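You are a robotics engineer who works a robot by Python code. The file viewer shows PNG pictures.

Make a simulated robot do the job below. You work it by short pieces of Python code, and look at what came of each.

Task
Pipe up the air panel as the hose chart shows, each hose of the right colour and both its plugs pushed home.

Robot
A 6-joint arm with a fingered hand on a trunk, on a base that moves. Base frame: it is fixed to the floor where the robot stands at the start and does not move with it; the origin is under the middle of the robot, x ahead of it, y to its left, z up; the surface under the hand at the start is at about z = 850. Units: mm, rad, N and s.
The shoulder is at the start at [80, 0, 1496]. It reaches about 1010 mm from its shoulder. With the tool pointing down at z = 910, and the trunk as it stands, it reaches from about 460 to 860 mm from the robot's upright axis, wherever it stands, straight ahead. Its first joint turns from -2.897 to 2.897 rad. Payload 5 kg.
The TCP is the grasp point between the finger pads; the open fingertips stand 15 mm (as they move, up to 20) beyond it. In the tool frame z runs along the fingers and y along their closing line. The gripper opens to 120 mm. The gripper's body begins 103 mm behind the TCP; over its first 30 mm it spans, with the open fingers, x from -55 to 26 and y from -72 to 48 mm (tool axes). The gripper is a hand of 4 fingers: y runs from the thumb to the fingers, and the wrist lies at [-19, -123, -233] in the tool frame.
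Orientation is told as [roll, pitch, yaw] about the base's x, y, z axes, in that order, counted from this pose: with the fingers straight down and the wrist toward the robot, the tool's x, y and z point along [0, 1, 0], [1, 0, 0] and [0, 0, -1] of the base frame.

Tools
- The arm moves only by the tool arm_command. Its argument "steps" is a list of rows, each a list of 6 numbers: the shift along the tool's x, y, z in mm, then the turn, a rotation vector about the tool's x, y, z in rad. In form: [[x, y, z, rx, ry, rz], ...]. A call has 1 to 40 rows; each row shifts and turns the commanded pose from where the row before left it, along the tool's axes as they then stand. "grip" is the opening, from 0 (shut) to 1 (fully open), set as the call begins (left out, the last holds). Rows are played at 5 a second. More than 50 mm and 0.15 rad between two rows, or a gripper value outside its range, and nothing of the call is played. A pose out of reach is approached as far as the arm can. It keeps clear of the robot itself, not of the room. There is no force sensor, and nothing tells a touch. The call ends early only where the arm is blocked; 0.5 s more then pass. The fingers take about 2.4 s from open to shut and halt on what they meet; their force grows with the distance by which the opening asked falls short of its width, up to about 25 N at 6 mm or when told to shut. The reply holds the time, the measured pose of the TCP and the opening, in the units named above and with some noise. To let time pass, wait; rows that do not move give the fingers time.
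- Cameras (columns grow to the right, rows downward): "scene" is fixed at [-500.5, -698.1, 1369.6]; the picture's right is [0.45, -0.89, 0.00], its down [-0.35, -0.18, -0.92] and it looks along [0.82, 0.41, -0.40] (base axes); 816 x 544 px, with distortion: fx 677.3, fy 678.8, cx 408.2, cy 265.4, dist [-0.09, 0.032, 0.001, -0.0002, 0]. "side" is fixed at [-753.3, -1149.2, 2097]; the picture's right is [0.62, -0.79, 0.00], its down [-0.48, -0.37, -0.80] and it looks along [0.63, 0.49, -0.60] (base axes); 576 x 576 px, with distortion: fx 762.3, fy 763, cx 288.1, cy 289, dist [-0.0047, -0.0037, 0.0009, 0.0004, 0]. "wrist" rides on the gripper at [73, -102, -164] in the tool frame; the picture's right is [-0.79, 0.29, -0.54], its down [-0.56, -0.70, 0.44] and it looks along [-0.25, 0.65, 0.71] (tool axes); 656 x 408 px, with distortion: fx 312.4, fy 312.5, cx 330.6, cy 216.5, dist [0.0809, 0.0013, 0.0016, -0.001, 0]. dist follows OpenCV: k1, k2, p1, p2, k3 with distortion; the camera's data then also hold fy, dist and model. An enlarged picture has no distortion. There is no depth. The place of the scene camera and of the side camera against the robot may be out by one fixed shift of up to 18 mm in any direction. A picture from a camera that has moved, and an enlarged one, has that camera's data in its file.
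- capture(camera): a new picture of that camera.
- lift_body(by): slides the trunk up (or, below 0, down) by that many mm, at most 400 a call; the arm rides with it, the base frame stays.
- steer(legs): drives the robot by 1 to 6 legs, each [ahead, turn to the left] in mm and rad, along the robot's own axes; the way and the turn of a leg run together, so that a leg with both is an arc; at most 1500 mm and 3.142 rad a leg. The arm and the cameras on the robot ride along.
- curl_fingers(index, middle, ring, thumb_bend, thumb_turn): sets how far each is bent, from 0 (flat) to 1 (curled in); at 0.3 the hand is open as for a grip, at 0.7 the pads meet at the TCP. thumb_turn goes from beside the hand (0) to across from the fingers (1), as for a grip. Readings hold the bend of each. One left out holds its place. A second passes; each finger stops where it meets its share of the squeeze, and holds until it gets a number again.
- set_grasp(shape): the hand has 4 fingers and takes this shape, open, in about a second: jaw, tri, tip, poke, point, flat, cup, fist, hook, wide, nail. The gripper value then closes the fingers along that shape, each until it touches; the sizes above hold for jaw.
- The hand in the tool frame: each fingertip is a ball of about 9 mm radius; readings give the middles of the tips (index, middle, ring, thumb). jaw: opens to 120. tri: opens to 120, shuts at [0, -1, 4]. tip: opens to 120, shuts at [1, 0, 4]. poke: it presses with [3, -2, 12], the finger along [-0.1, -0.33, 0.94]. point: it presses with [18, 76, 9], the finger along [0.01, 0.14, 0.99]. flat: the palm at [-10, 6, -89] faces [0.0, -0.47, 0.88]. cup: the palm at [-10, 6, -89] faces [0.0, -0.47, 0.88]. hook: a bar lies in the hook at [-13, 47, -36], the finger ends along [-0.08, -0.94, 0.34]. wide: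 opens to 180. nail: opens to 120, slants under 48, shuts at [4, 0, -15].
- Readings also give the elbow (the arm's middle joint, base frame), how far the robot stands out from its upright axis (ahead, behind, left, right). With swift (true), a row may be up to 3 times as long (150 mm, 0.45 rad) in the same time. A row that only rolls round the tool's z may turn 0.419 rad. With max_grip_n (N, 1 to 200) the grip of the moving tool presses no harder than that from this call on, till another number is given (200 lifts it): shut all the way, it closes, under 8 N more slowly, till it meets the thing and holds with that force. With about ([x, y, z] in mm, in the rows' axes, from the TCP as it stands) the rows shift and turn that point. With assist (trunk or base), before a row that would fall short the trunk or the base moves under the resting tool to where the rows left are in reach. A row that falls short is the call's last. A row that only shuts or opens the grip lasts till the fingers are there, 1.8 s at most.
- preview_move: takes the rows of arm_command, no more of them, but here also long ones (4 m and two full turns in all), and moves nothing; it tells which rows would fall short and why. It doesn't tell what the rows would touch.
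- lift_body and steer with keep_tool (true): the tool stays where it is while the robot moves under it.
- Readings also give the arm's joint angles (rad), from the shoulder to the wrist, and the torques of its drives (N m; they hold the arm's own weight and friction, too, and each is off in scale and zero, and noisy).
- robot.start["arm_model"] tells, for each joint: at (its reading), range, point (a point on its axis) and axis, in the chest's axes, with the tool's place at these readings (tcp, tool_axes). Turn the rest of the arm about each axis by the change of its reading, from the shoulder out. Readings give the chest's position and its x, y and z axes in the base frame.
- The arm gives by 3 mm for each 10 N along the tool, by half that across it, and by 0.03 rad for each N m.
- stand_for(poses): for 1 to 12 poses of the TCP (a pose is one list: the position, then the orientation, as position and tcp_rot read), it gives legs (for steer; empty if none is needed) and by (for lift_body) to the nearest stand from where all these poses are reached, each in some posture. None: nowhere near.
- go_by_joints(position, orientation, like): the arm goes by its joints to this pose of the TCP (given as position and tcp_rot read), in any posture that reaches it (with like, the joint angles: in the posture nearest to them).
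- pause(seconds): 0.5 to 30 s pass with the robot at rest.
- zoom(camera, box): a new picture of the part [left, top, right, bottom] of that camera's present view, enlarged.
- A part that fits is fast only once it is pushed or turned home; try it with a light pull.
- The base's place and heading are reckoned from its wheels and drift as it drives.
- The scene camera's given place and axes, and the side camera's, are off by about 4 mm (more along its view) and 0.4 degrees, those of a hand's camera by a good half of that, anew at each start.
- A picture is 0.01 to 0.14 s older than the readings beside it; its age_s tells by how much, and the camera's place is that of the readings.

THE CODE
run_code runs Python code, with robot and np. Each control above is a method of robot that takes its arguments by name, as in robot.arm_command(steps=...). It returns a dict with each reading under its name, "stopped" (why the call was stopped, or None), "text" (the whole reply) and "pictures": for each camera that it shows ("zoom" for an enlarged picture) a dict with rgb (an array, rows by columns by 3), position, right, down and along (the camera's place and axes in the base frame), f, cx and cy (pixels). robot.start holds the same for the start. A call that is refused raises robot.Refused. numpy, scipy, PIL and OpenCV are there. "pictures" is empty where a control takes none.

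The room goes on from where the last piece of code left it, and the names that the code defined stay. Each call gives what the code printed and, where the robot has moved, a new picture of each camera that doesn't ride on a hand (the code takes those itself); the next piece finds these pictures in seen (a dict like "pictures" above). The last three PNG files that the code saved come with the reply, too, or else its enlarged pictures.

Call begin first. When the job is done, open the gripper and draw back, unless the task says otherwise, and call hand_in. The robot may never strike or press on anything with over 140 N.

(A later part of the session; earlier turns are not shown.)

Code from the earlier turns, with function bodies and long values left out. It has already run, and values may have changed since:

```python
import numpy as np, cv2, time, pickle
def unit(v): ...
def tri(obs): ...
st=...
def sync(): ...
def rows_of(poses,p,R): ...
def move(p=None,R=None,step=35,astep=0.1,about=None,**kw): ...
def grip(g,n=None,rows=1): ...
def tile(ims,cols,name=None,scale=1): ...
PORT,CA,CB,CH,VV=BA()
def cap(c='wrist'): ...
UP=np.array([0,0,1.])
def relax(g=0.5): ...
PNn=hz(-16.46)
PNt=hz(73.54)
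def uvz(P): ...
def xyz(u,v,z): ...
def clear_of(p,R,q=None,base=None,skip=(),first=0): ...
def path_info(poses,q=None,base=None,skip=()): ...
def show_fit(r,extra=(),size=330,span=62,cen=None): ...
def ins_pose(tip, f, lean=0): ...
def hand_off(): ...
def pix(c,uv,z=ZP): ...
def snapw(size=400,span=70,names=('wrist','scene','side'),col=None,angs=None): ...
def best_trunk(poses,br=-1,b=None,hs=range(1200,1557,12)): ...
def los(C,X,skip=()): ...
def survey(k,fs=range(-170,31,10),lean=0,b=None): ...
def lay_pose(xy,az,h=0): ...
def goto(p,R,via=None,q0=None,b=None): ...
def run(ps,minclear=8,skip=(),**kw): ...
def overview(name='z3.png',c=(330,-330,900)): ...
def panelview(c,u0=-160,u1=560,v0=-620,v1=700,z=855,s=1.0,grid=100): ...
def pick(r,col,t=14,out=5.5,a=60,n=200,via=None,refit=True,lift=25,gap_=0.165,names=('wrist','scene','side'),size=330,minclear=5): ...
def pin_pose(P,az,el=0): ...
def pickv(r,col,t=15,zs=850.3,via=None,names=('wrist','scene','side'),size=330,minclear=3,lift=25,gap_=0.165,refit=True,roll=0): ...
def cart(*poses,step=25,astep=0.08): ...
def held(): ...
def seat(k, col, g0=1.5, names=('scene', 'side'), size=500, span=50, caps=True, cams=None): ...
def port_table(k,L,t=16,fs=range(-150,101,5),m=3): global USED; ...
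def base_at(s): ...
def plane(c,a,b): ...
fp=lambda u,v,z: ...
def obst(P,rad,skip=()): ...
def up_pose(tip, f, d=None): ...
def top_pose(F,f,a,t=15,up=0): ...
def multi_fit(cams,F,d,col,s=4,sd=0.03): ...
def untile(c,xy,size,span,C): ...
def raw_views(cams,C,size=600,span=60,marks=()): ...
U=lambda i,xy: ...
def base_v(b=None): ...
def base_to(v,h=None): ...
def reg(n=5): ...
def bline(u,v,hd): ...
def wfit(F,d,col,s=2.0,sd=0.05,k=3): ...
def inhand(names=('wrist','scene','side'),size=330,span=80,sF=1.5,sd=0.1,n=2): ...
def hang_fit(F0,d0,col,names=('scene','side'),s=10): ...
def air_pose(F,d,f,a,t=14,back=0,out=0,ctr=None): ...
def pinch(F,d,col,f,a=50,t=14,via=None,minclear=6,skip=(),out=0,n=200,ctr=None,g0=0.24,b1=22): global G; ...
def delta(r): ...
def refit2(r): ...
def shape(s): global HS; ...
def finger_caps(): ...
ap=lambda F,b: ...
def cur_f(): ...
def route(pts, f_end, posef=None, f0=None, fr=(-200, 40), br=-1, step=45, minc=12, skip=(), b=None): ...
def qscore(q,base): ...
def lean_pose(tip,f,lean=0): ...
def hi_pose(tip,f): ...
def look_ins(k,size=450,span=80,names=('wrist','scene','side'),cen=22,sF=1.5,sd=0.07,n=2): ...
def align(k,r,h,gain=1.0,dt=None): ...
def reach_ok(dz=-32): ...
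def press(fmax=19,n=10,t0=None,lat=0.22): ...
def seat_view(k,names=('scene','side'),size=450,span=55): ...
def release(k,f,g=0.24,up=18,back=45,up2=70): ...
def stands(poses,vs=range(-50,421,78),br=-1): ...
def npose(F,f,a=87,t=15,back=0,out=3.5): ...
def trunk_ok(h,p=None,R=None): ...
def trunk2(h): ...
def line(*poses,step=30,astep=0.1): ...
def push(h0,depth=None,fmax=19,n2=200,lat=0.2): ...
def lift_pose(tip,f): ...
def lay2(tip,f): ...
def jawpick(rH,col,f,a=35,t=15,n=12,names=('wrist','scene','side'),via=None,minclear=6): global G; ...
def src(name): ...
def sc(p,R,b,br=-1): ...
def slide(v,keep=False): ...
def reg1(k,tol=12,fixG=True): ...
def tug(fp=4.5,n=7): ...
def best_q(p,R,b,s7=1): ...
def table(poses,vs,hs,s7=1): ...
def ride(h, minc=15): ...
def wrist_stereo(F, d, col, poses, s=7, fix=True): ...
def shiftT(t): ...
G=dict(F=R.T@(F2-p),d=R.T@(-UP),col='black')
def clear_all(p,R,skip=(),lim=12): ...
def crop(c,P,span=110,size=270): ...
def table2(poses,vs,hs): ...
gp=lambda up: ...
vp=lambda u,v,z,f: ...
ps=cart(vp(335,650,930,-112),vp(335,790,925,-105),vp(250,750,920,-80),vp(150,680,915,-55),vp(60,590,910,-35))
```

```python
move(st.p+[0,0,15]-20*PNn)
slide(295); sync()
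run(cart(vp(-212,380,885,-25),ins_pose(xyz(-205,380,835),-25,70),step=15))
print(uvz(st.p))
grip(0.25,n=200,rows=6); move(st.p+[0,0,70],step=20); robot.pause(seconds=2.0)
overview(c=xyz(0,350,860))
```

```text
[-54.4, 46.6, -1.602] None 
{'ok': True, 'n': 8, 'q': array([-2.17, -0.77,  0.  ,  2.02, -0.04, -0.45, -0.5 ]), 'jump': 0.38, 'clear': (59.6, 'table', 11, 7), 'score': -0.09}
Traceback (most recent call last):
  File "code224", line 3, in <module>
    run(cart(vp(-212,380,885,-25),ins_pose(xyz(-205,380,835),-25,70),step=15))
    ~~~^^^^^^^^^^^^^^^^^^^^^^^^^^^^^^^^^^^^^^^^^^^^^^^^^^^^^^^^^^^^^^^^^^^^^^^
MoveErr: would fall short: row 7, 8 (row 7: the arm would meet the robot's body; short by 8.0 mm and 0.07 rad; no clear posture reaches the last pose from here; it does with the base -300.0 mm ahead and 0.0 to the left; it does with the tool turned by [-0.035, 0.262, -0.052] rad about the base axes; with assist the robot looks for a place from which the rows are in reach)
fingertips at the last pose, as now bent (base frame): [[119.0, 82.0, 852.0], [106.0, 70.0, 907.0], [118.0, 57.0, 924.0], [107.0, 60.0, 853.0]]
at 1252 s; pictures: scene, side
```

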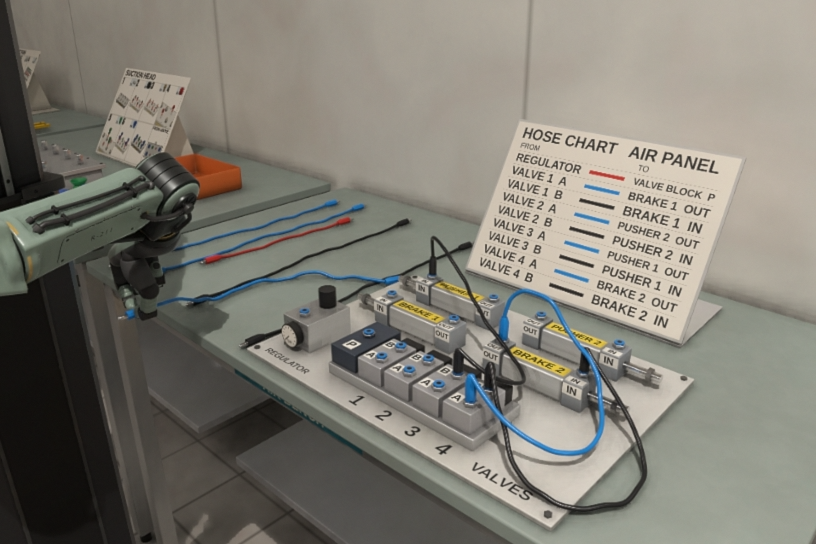

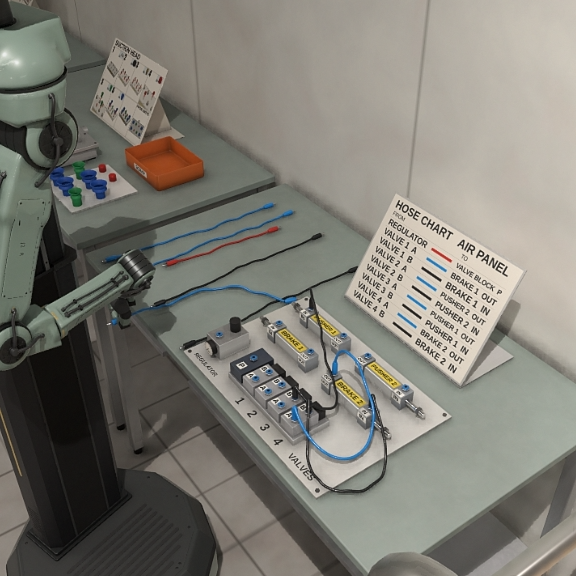

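```python
run(cart(vp(-210,380,885,-20),vp(-208,380,850,-20),step=15))
print(uvz(st.p))
grip(0.25,n=200,rows=6); move(st.p+[0,0,70],step=20); robot.pause(seconds=2.0)
overview(c=xyz(0,350,860))
```

```text
{'ok': True, 'n': 6, 'q': array([-1.55, -0.62,  0.  ,  2.04,  0.62, -1.14, -1.3 ]), 'jump': 0.07, 'clear': (44.4, 'table', 11, 5), 'score': 0.14}
[-174.68  376.43  842.9 ]
at 1260 s; pictures: scene, side, z3.png
```

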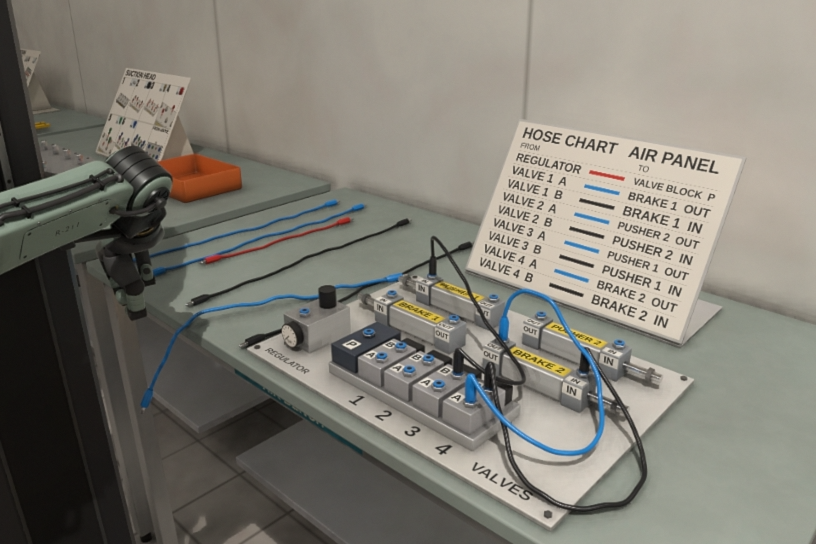

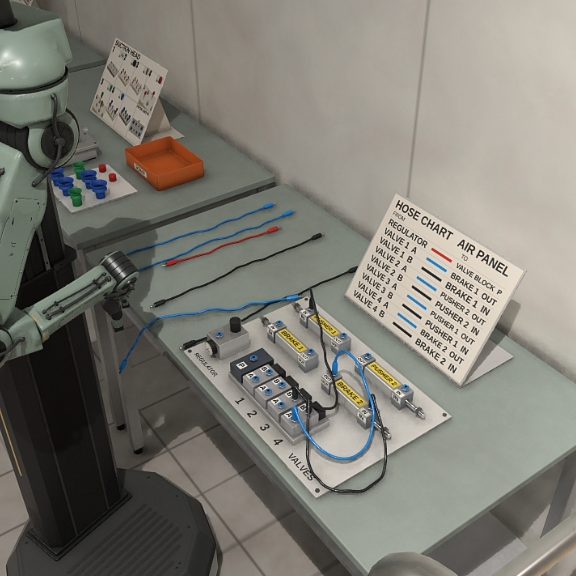

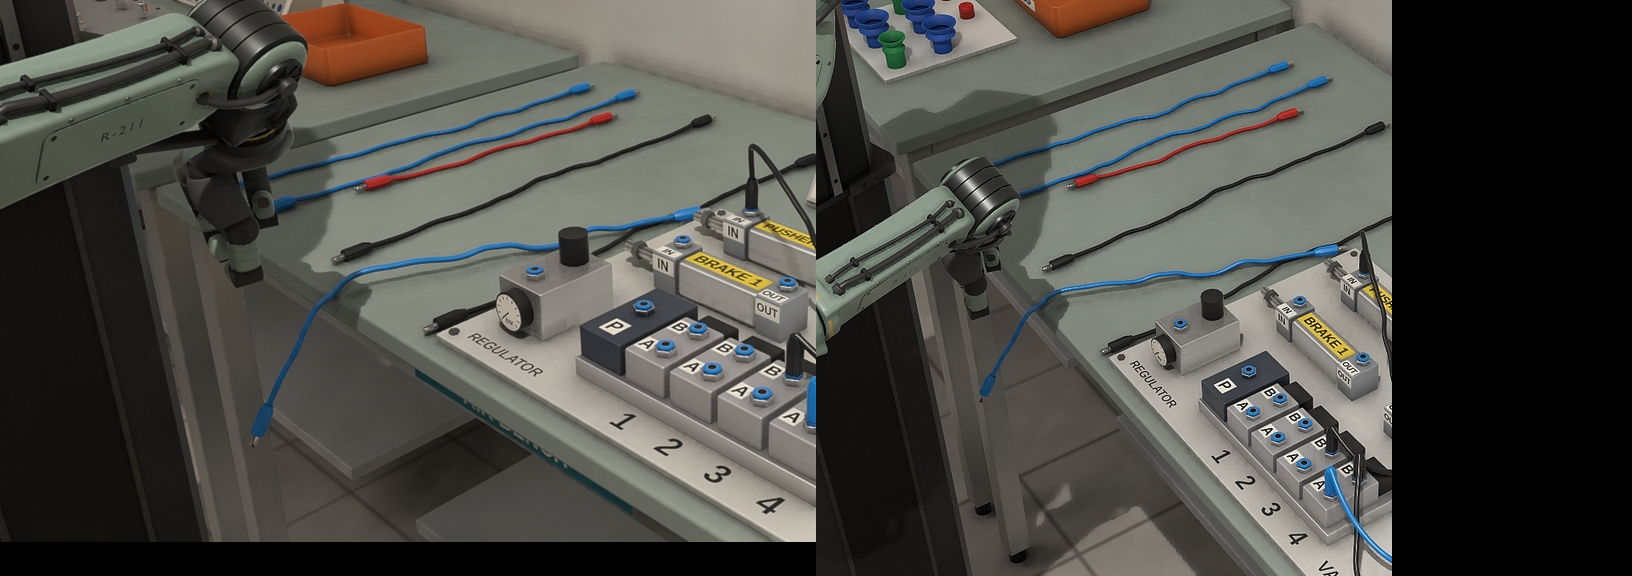

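```python
a,b=cap('scene'),cap('side')
P,res=tri([(a,np.array([144.5,406.])),(b,np.array([120.5,371.]))]); print(uvz(P),res)
d0=unit(-UP-0.5*PNn+0.1*PNt)
rH=hang_fit(P,d0,'blue',s=5)
ims=show_fit(rH,size=400,span=90)
shape('jaw'); grip(0.24,rows=1)
F,d=rH['F'],rH['d']
ap=lambda F,b,f:air_pose(F,d,f,35,15,b,0,np.array([-1.8,0,4.5]))
for f in (-20,-30,-45):
    print(f,clear_of(*ap(F,0,f))); table2([ap(F,0,f),ap(F,45,f),ap(F-12*PNn,100,f)],range(295,420,40),range(1406,1557,30))
tile(ims,2,'z1.png')
```

```text
[-172.42  384.59  735.31] [0.86 0.86]
[146.31 113.29 722.16] [-163.71  405.28  722.16] [-0.39  0.26 -0.88] [(162, 172), (116, 145)]
-20 (24.9, 'table', 11)
        1406   1436   1466   1496   1526   1556
295     0.09   0.09   0.09   0.09   0.09   0.09
335     0.12   0.12   0.12   0.12   0.12   0.12
375    -0.11  -0.11  -0.11  -0.12  -0.13  -0.14
415    -0.30  -0.30  -0.30  -0.30  -0.29  -0.27
-30 (19.2, 'table', 21)
        1406   1436   1466   1496   1526   1556
295     0.09   0.09   0.09   0.09   0.09   0.09
335     0.07   0.07   0.07   0.07   0.07   0.07
375     0.11   0.11   0.11   0.10   0.08   0.08
415    -0.14  -0.14  -0.14  -0.15  -0.16  -0.17
-45 (9.5, 'table', 21)
        1406   1436   1466   1496   1526   1556
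295     0.15   0.21   0.21   0.21   0.21   0.21
335     0.12   0.13   0.13   0.13   0.13   0.13
375     0.09   0.09   0.09   0.09   0.09   0.09
415     0.10   0.10   0.10   0.10   0.10   0.10
at 1263 s; pictures: scene, side, z1.png
```

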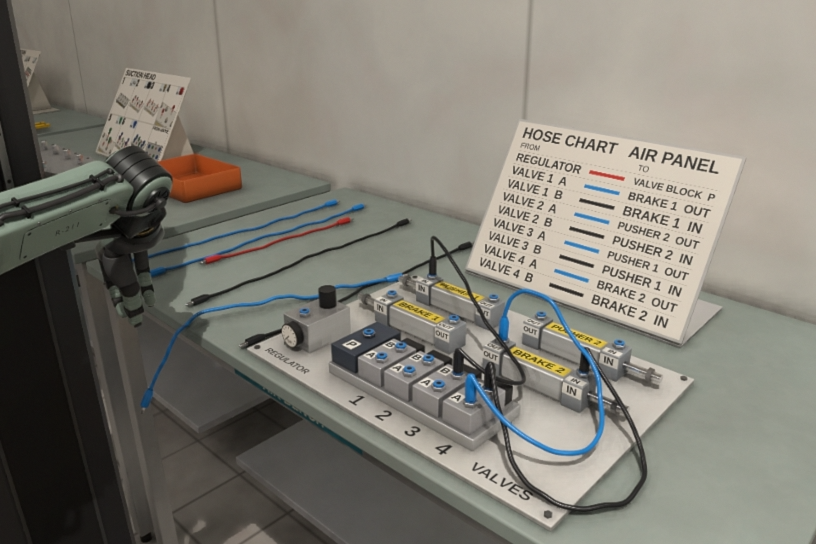

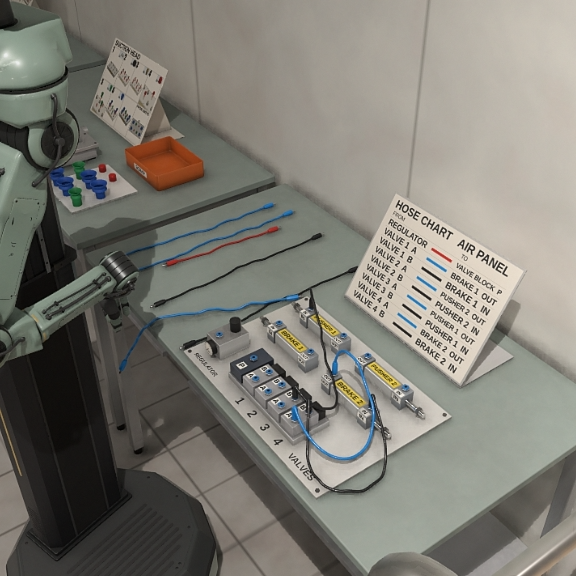

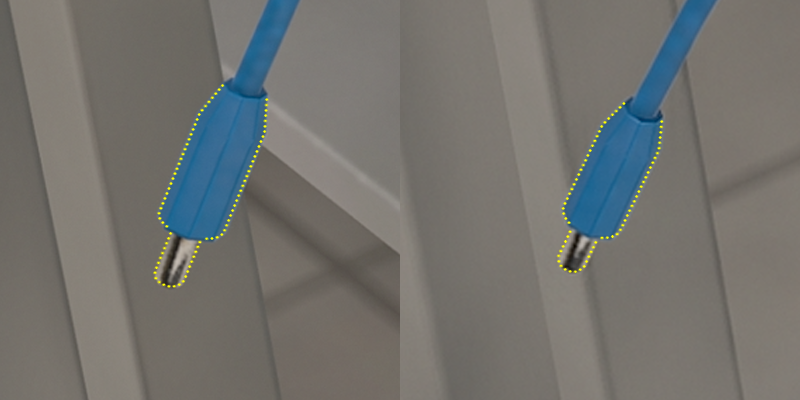

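```python
move(st.p+[0,0,-10]-10*PNn)
t,ims=wrist_stereo(F,d,'blue',[ap(F-15*PNn+70*PNt,100,-30),ap(F-15*PNn,100,-30),ap(F-5*PNn,45,-30)],s=8)
tile(ims,3,'z1.png')
```

```text
{'ok': True, 'n': 4, 'q': array([-2.29, -0.55,  0.  ,  1.99,  0.19, -0.77, -0.48]), 'jump': 0.22, 'clear': (49.6, 'table', 11, 3), 'score': 0.13}
Traceback (most recent call last):
  File "code227", line 2, in <module>
    t,ims=wrist_stereo(F,d,'blue',[ap(F-15*PNn+70*PNt,100,-30),ap(F-15*PNn,100,-30),ap(F-5*PNn,45,-30)],s=8)
          ~~~~~~~~~~~~^^^^^^^^^^^^^^^^^^^^^^^^^^^^^^^^^^^^^^^^^^^^^^^^^^^^^^^^^^^^^^^^^^^^^^^^^^^^^^^^^^^^^^
MoveErr: would fall short: row 2, 3, 4 (row 2: the arm would meet the robot's body; short by 24.0 mm and 0.017 rad; no clear posture reaches the last pose from here; it does with the base -100.0 mm ahead and 0.0 to the left; it does with the tool turned by [0.244, 0.07, 0.035] rad about the base axes; with assist the robot looks for a place from which the rows are in reach)
fingertips at the last pose, as now bent (base frame): [[144.0, 191.0, 834.0], [162.0, 179.0, 836.0], [181.0, 169.0, 844.0], [126.0, 146.0, 834.0]]
at 1264 s; pictures: scene, side
```

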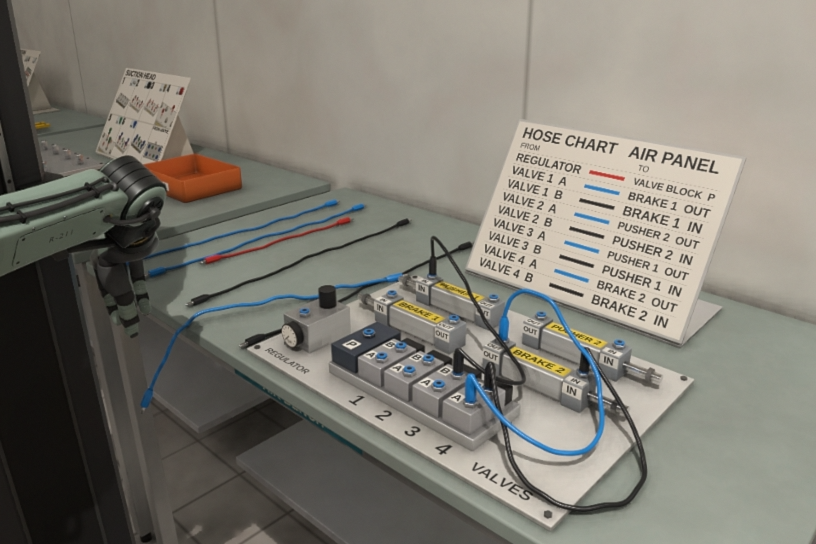

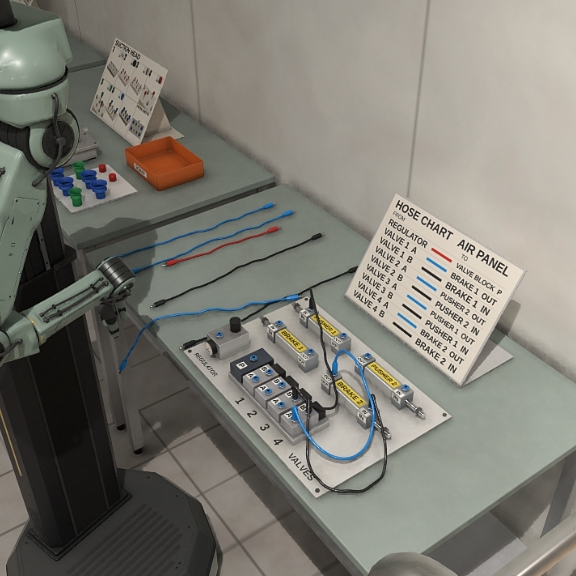

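```python
def prev(poses):
    return robot.preview_move(steps=rows_of(poses[:40],st.p,st.R))['text'][:230]
print([sc(st.p,st.R,base_to(v)[0]) for v in (320,340,360,380)])
slide(355,keep=True); sync()
print(prev(line(ap(F-10*PNn,100,-33),ap(F-5*PNn,45,-33),ap(F,0,-33))))
print({k_:x for k_,x in path_info(line(ap(F-10*PNn,100,-33),ap(F-5*PNn,45,-33),ap(F,0,-33))).items()})
```

```text
[0.12, 0.14, 0.09, -0.05]
[-51.0, 99.4, -1.612] None 
every row is in reach
fingertips at the last pose, as now bent (base frame): [[151.0, 115.0, 735.0], [169.0, 103.0, 738.0], [187.0, 92.0, 745.0], [131.0, 72.0, 737.0]]
{'ok': True, 'n': 7, 'q': array([-1.38, -0.52,  0.  ,  1.67,  0.73, -0.93, -1.63]), 'margin': 0.4, 'jump': 0.16, 'clear': (17.1, 'table', 21, 6), 'sing': 0.93, 'score': 0.08}
at 1266 s; pictures: scene, side
```

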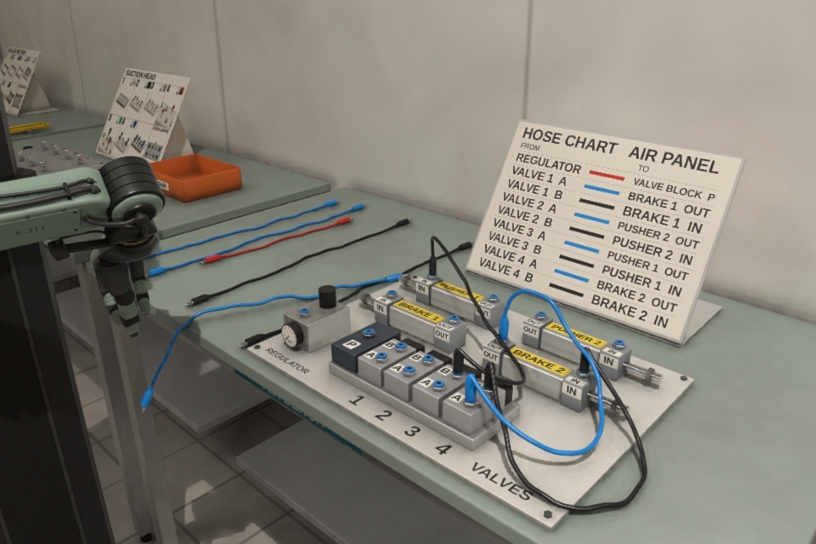

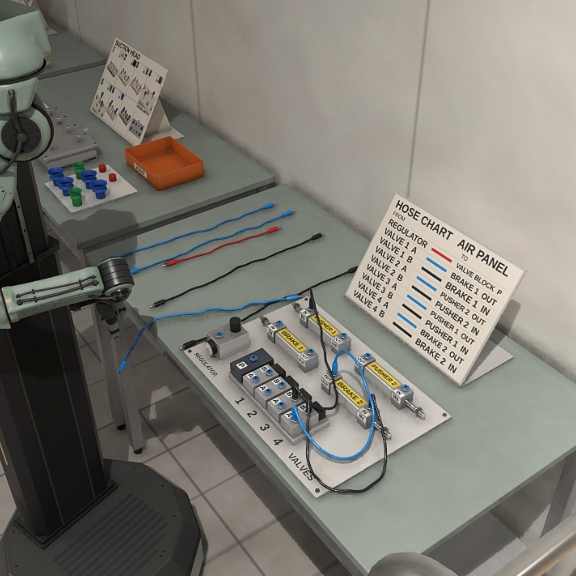

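```python
t,ims=wrist_stereo(F,d,'blue',[None,ap(F-10*PNn,100,-33),ap(F-10*PNn,65,-33),ap(F-8*PNn,38,-33)],s=8)
tile(ims,4,'z1.png')
```

```text
{'ok': True, 'n': 3, 'q': array([-1.42, -0.67,  0.  ,  2.04,  0.63, -1.08, -1.43]), 'jump': 0.16, 'clear': (42.7, 'table', 11, 2), 'score': 0.08}
{'ok': True, 'n': 2, 'q': array([-1.41, -0.63,  0.  ,  1.92,  0.66, -1.02, -1.49]), 'jump': 0.07, 'clear': (35.1, 'table', 21, 1), 'score': 0.08}
{'ok': True, 'n': 1, 'q': array([-1.4 , -0.59,  0.  ,  1.82,  0.69, -0.98, -1.55]), 'jump': 0.1, 'clear': (29.5, 'table', 21, 0), 'score': 0.11}
drift [-3.2  -7.74  3.53] res [0.92 1.46 1.13 0.57] [(131, 137), (144, 148), (114, 134), (112, 117)]
at 1271 s; pictures: scene, side, z1.png
```

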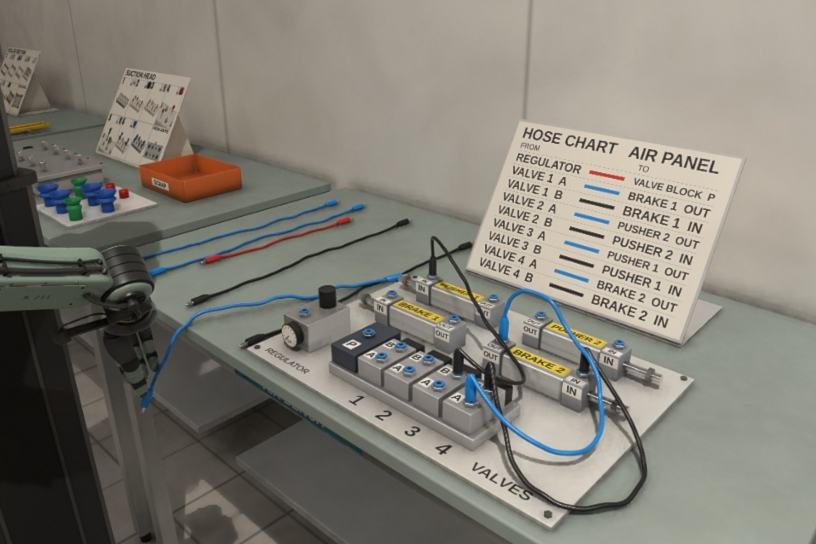

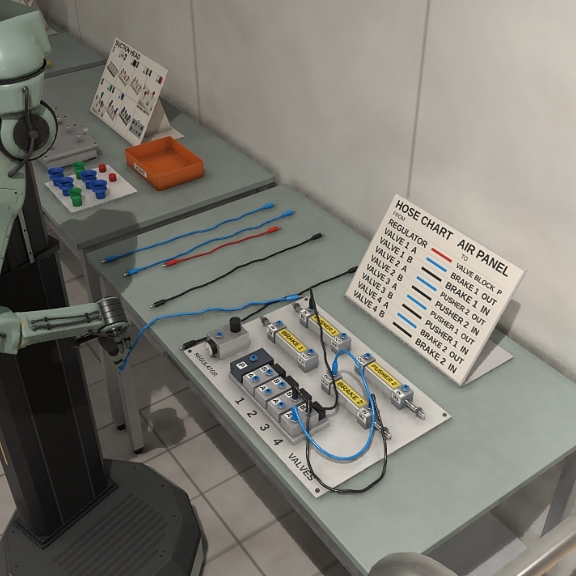

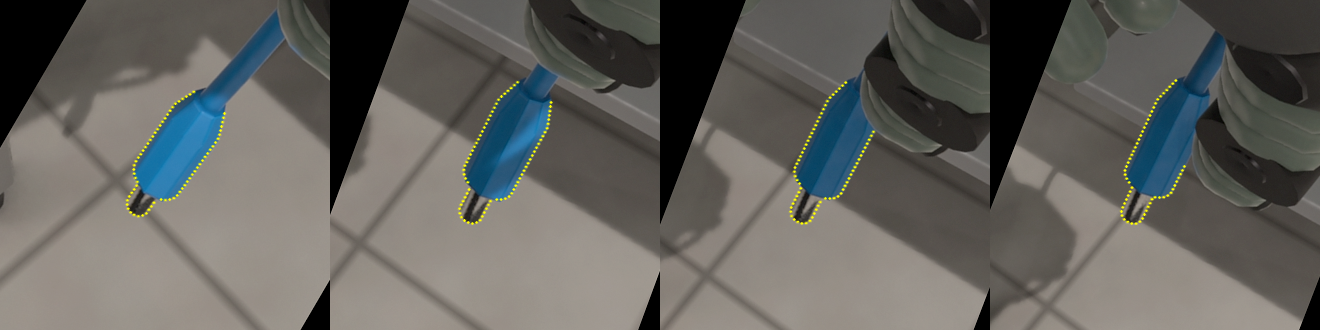

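```python
w=cap(); a=unit(F-w['position']); t2=t-a*(t[2]-1.0)/a[2]; print(a,t2); shiftT(t2)
ims=jawpick(rH,'blue',-33,via=[])
tile(ims,4,'z1.png')
```

```text
[ 0.55  0.13 -0.83] [-1.53 -7.33  1.  ]
{'ok': True, 'n': 1, 'q': array([-1.46, -0.59,  0.  ,  1.85,  0.67, -0.97, -1.48]), 'jump': 0.08, 'clear': (22.3, 'table', 21, 0), 'score': 0.13}
shift [ 0.05  0.28 -0.1 ] [(105, 113)]
G [ 5.27  1.11 17.  ] a 33.6 yaw 1.0 [(104, 127), (31, 46), (29, 32)] w 26.6
centre [-3.02  0.85  4.5 ]
2.4 [[9.0, 10.3, 5.0], [-14.6, 8.2, 4.3], [-36.7, 2.0, 0.8], [0.4, -13.4, 3.1]]
G [ 4.16  0.69 20.72] a 23.9 yaw -3.9 [(61, 65), (34, 66), (27, 43)] w 2.4
at 1278 s; pictures: scene, side, z1.png
```

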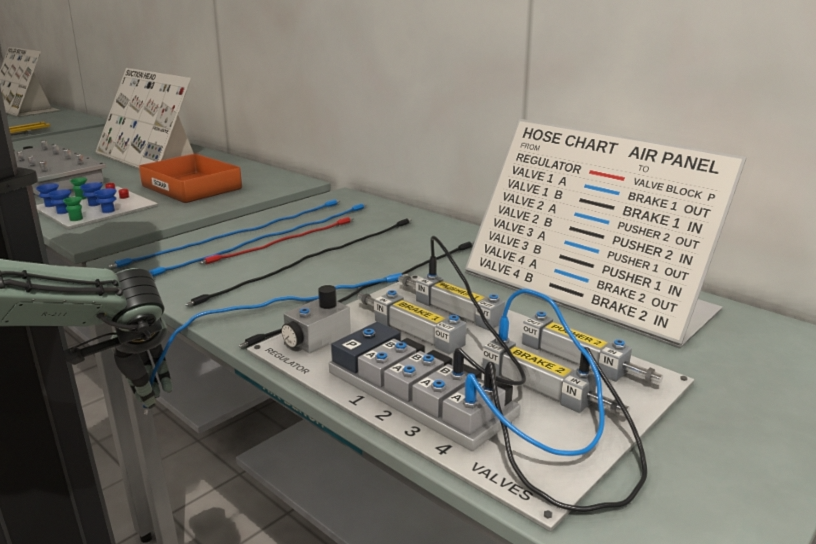

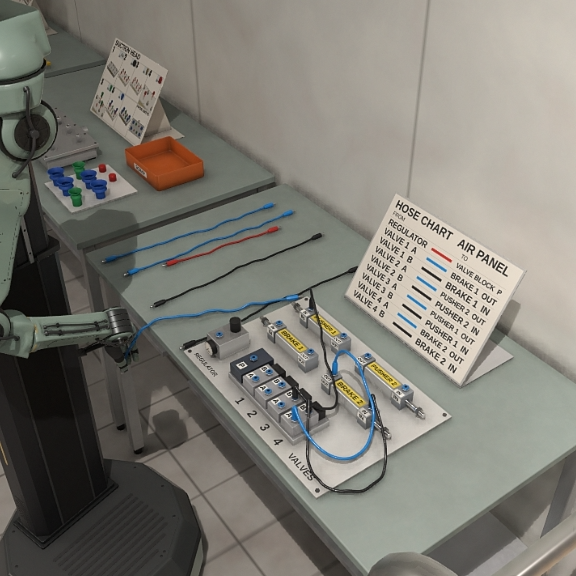

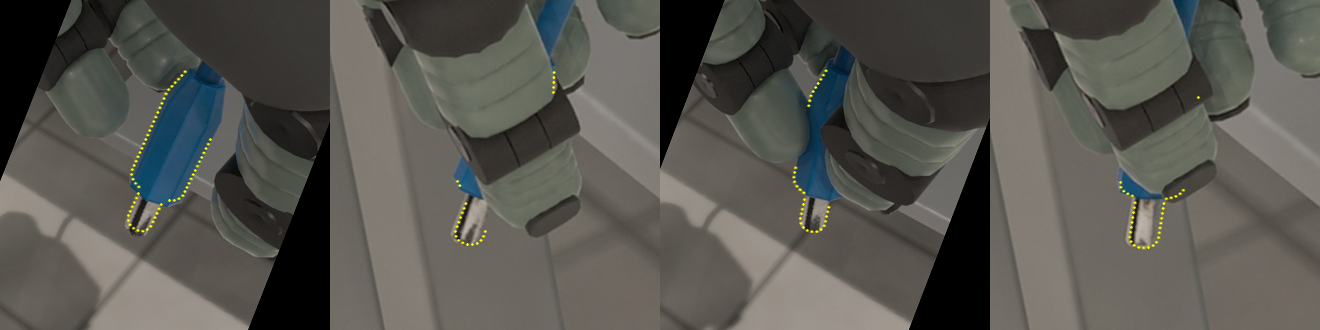

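```python
run(line((st.p+[0,0,90]-8*PNn,st.R),(st.p+[0,0,170],st.R),(st.p+[0,0,240]+120*PNn-25*PNt,st.R)))
trunk2(1556); sync()
print([sc(st.p,st.R,base_to(v)[0]) for v in range(370,661,40)])
slide(640,keep=True); sync()
ps=route([xyz(50,360,1060),xyz(150,350,1200),xyz(150,340,1340)],-100,hi_pose); run(ps)
ims=inhand(names=('wrist','side')); tile(ims,2,'z1.png')
```

```text
{'ok': True, 'n': 12, 'q': array([-1.27, -0.3 ,  0.  ,  2.26,  0.6 , -1.65, -1.22]), 'jump': 0.09, 'clear': (18.4, 'table', 21, 0), 'score': 0.13}
trunk 1556 (0.16, 292.9)
[0.13, 0.13, 0.17, 0.13, 0.08, 0.04, 0.02, 0.0]
[-39.5, 405.1, -1.619] None 
route f [-30, -50, -60, -70, -80, -90, -90, -90, -90, -100, -100, -100, -100] min 0.25
{'ok': True, 'n': 30, 'q': array([-1.18,  0.52,  0.  ,  2.23, -0.45, -1.7 , -0.89]), 'jump': 0.12, 'clear': (120.6, 'table', 0, 0), 'score': 0.05}
G [ 3.54  0.15 15.56] a 24.7 yaw -5.0 [(42, 65), (79, 114)] w 3.0
at 1297 s; pictures: scene, side, z1.png
```

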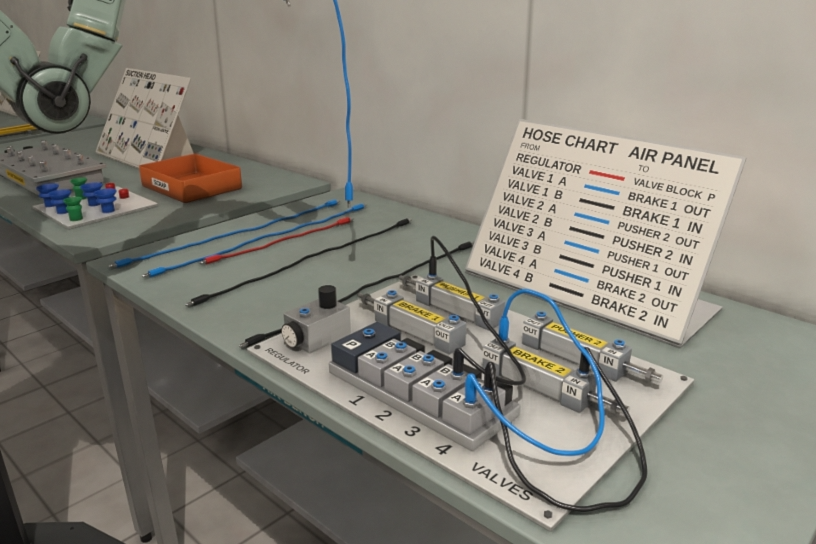

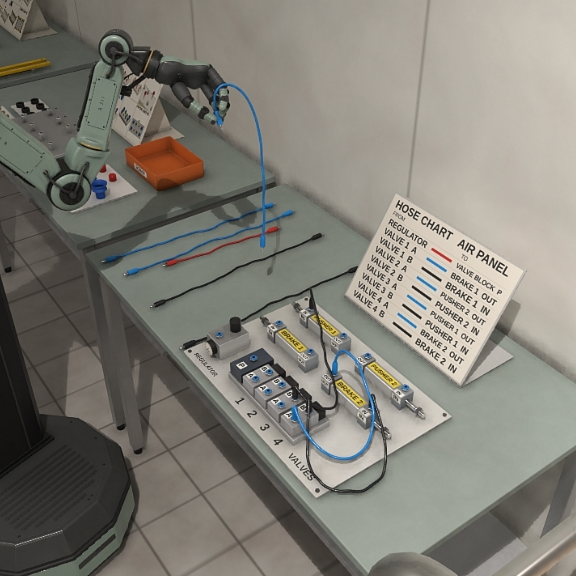

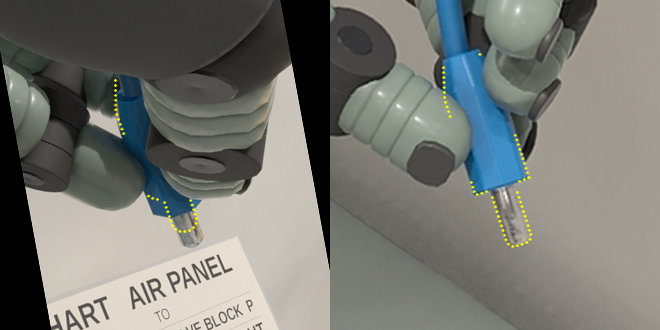

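```python
G['F']=np.array([4.2,0.5,20.0])
ps=route([xyz(30,240,1340),xyz(-80,140,1340),xyz(-128,85,1335)],-160,hi_pose); run(ps)
robot.pause(seconds=2.0)
ps=route([xyz(-122,85,1110)],-160,hi_pose); run(ps)
overview(c=xyz(0,20,920))
```

```text
route f [-100, -110, -120, -120, -130, -130, -140, -140, -150, -150, -160] min 0.19
{'ok': True, 'n': 20, 'q': array([-0.69,  0.53,  0.  ,  2.15, -0.92, -1.76, -0.67]), 'jump': 0.07, 'clear': (299.0, 'chart', 4, 0), 'score': 0.19}
route f [-160, -160, -160, -160, -160, -160] min 0.25
{'ok': True, 'n': 10, 'q': array([-0.55,  0.21,  0.  ,  2.  , -0.59, -1.46, -0.2 ]), 'jump': 0.05, 'clear': (230.8, 'box1', 0, 9), 'score': 0.25}
at 1311 s; pictures: scene, side, z3.png
```

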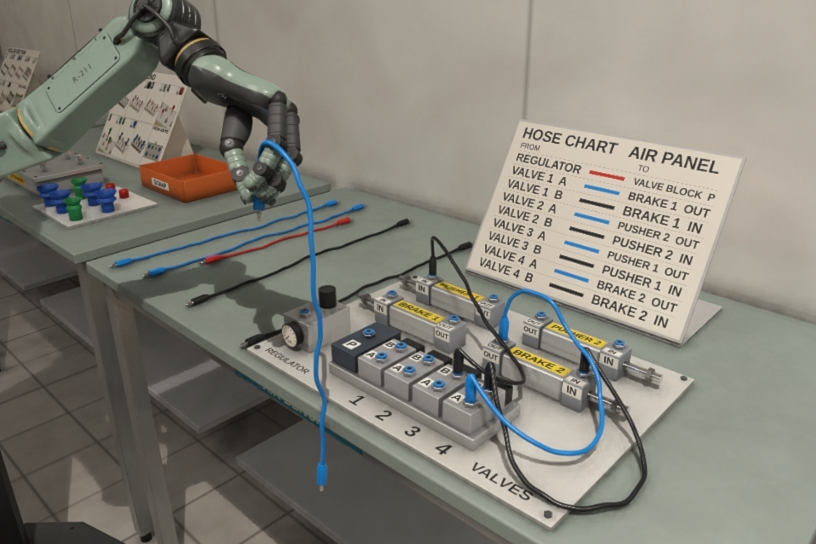

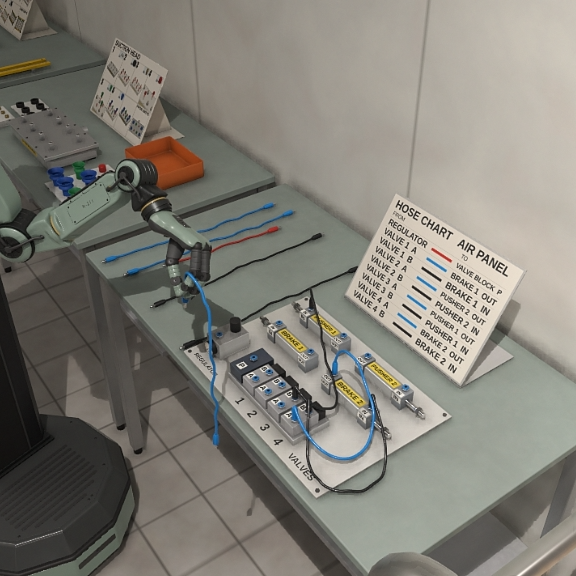

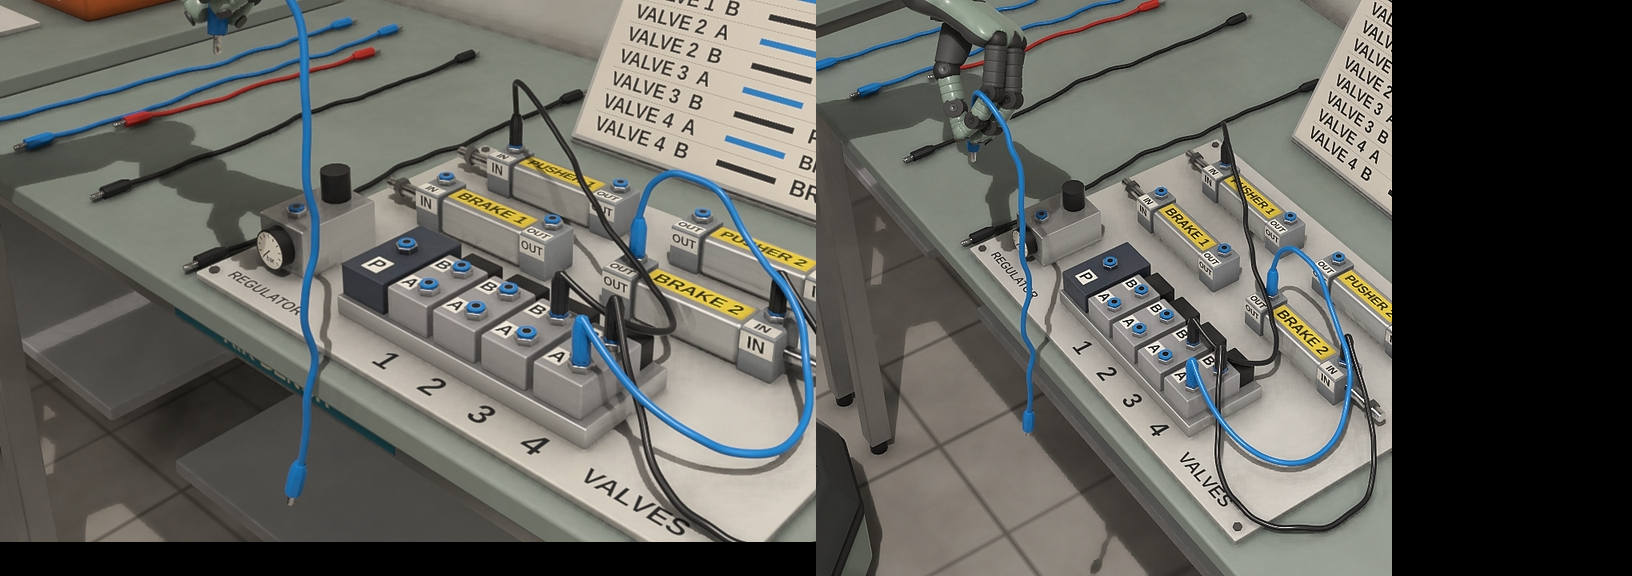

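```python
k='P1OUT'
ps=route([xyz(-30,70,1050),xyz(70,55,1030)],-160,hi_pose); run(ps)
slide(400,keep=True); sync()
ps=route([xyz(200,20,1020),PORT[k]+[0,0,90],PORT[k]+[0,0,40]],-140,hi_pose); run(ps)
reg(); reg1(k,fixG=False)
r,ims=look_ins(k,cen=35,span=100,sF=2.0,n=3); tile(ims,3,'z1.png')
overview(c=xyz(100,0,920))
```

```text
route f [-160, -160, -160, -160, -160, -160, -160] min 0.25
{'ok': True, 'n': 12, 'q': array([-0.68,  0.52,  0.  ,  1.3 , -0.6 , -1.22,  0.2 ]), 'jump': 0.07, 'clear': (136.0, 'P', 1, 11), 'score': 0.54}
[-53.6, 155.9, -1.621] None 
route f [-160, -160, -160, -160, -160, -160, -160, -150, -140] min 0.25
{'ok': True, 'n': 16, 'q': array([-1.03,  0.46,  0.  ,  1.17, -0.63, -1.05,  0.32]), 'jump': 0.1, 'clear': (58.6, 'P1OUT', 0, 15), 'score': 0.38}
no registration 0
port not seen
woff [0. 0. 0.] False tip-port [-0.93  4.33 43.42] d [-0.06 -0.07 -1.  ] [(62, 66), (42, 92), (13, 47)] G [ 4.45 -2.48 13.79] a 19.7 yaw -4.0 w 3.0
at 1327 s; pictures: scene, side, z1.png, z3.png
```

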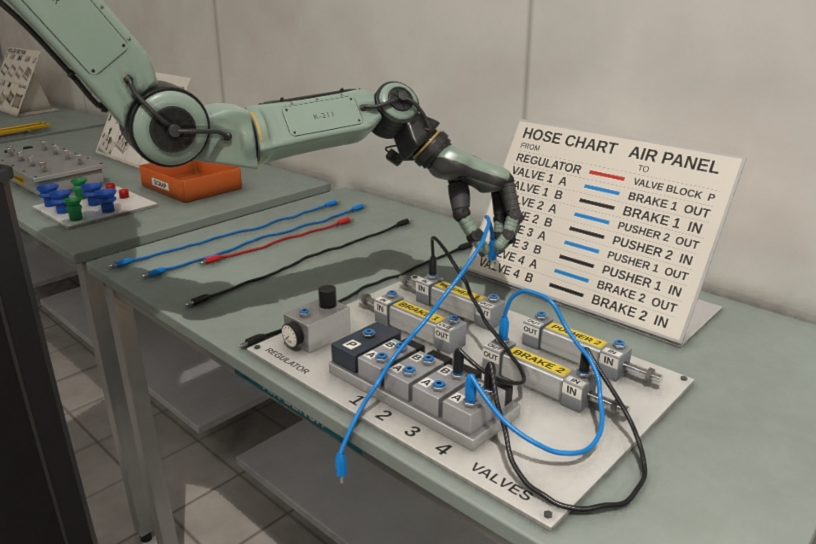

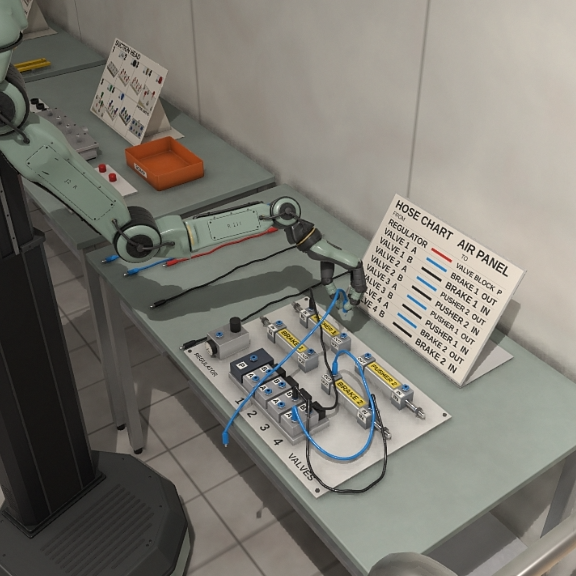

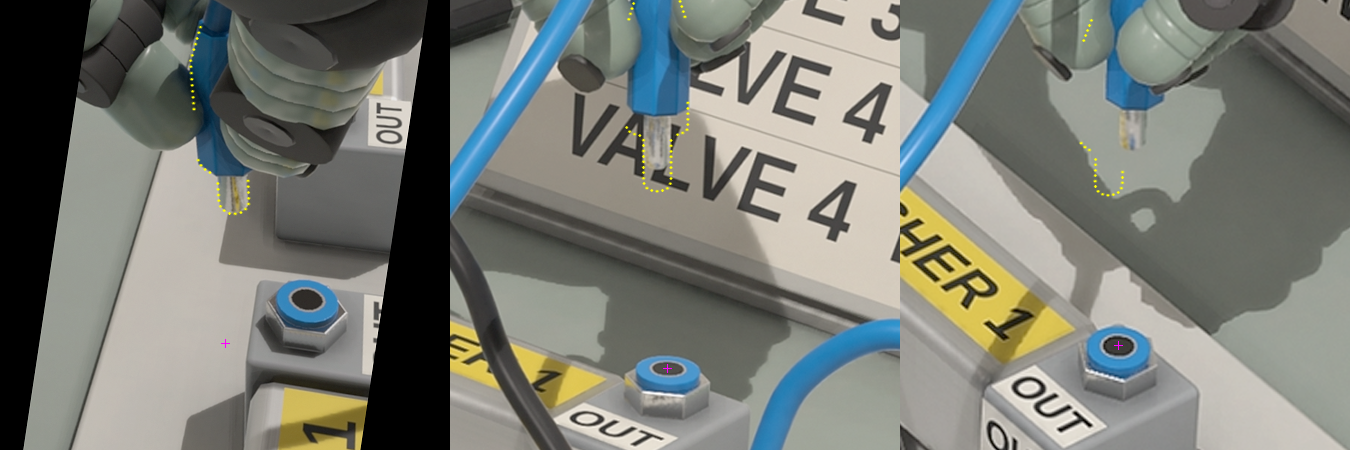

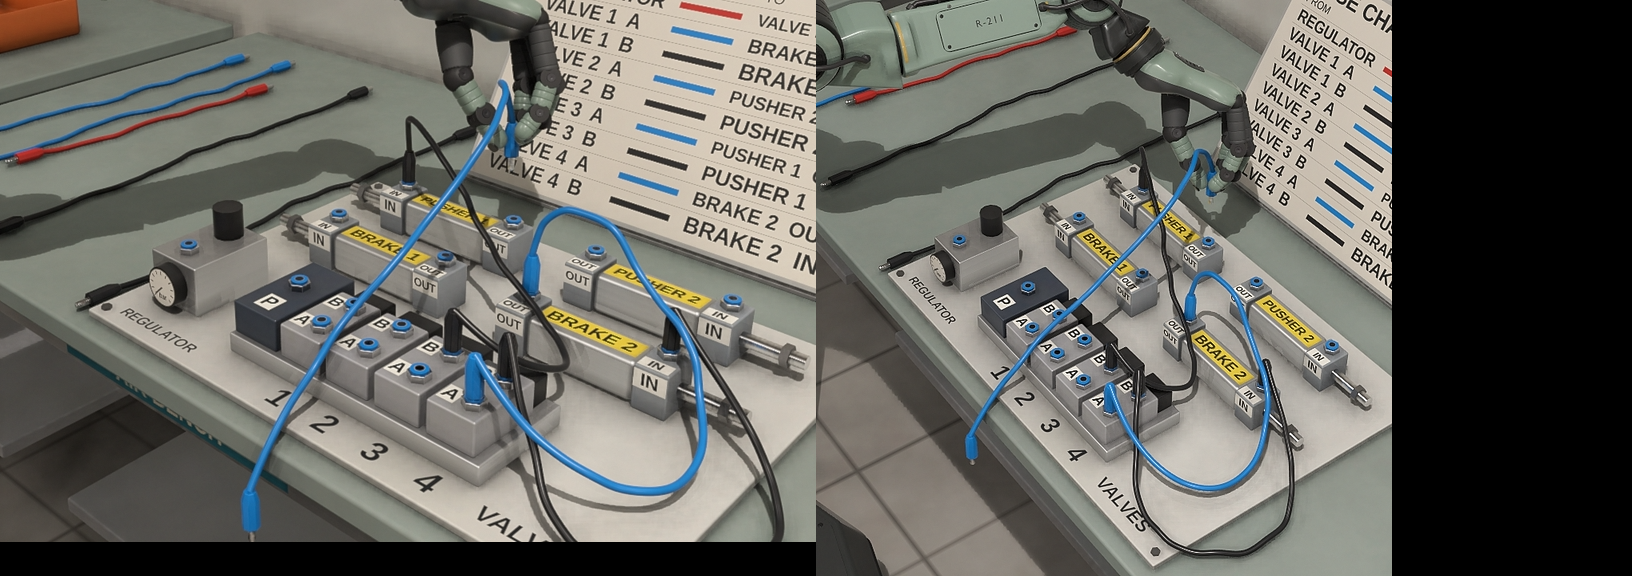

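```python
G['F']=np.array([3.5,0.5,20.0])
reg1(k,tol=28,fixG=False); reg(6)
r,ims=look_ins(k,cen=35,span=100,sF=2.0,n=3); tile(ims,3,'z1.png')
```

```text
reg1 shift [21.75 11.69  0.  ]
no registration 1
woff [-0.02  0.02 -0.01] True tip-port [19.73 11.83 39.37] d [-0.07 -0.06 -1.  ] [(43, 54), (92, 99), (70, 75)] G [ 3.07 -0.05 19.15] a 19.6 yaw -5.1 w 3.0
at 1327 s; pictures: z1.png
```

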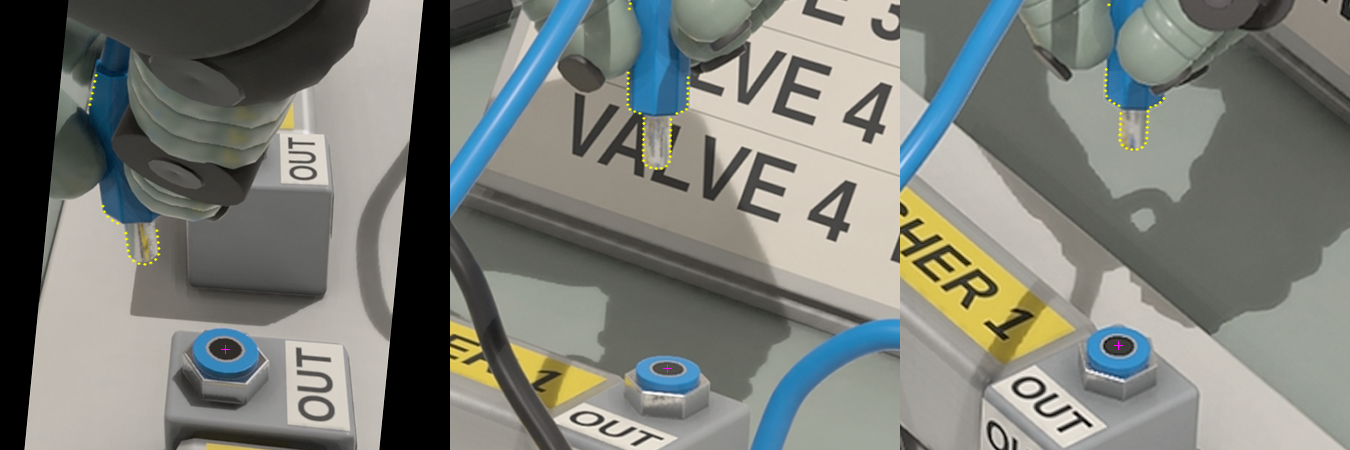

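```python
align(k,r,32,gain=0.5); align_r=r
r,ims=look_ins(k,cen=30,span=90,sF=1.5); align(k,r,13,gain=0.9); relax(0.6)
r,ims=look_ins(k,cen=20,span=70,sF=1.2,sd=0.05); tile(ims,3,'z1.png')
```

```text
woff [-0.69  0.46 -0.31] True tip-port [-0.34 -1.01 32.4 ] d [-0.04 -0.04 -1.  ] [(53, 54), (73, 93), (52, 61)] G [ 3.66 -0.57 19.53] a 18.6 yaw -4.6 w 3.0
woff [-0.24  0.37 -0.32] True tip-port [-1.15 -0.34 13.35] d [-0.02 -0.01 -1.  ] [(60, 60), (89, 97), (65, 68)] G [ 1.51 -1.43 22.04] a 17.7 yaw -5.0 w 3.0
at 1333 s; pictures: scene, side, z1.png
```

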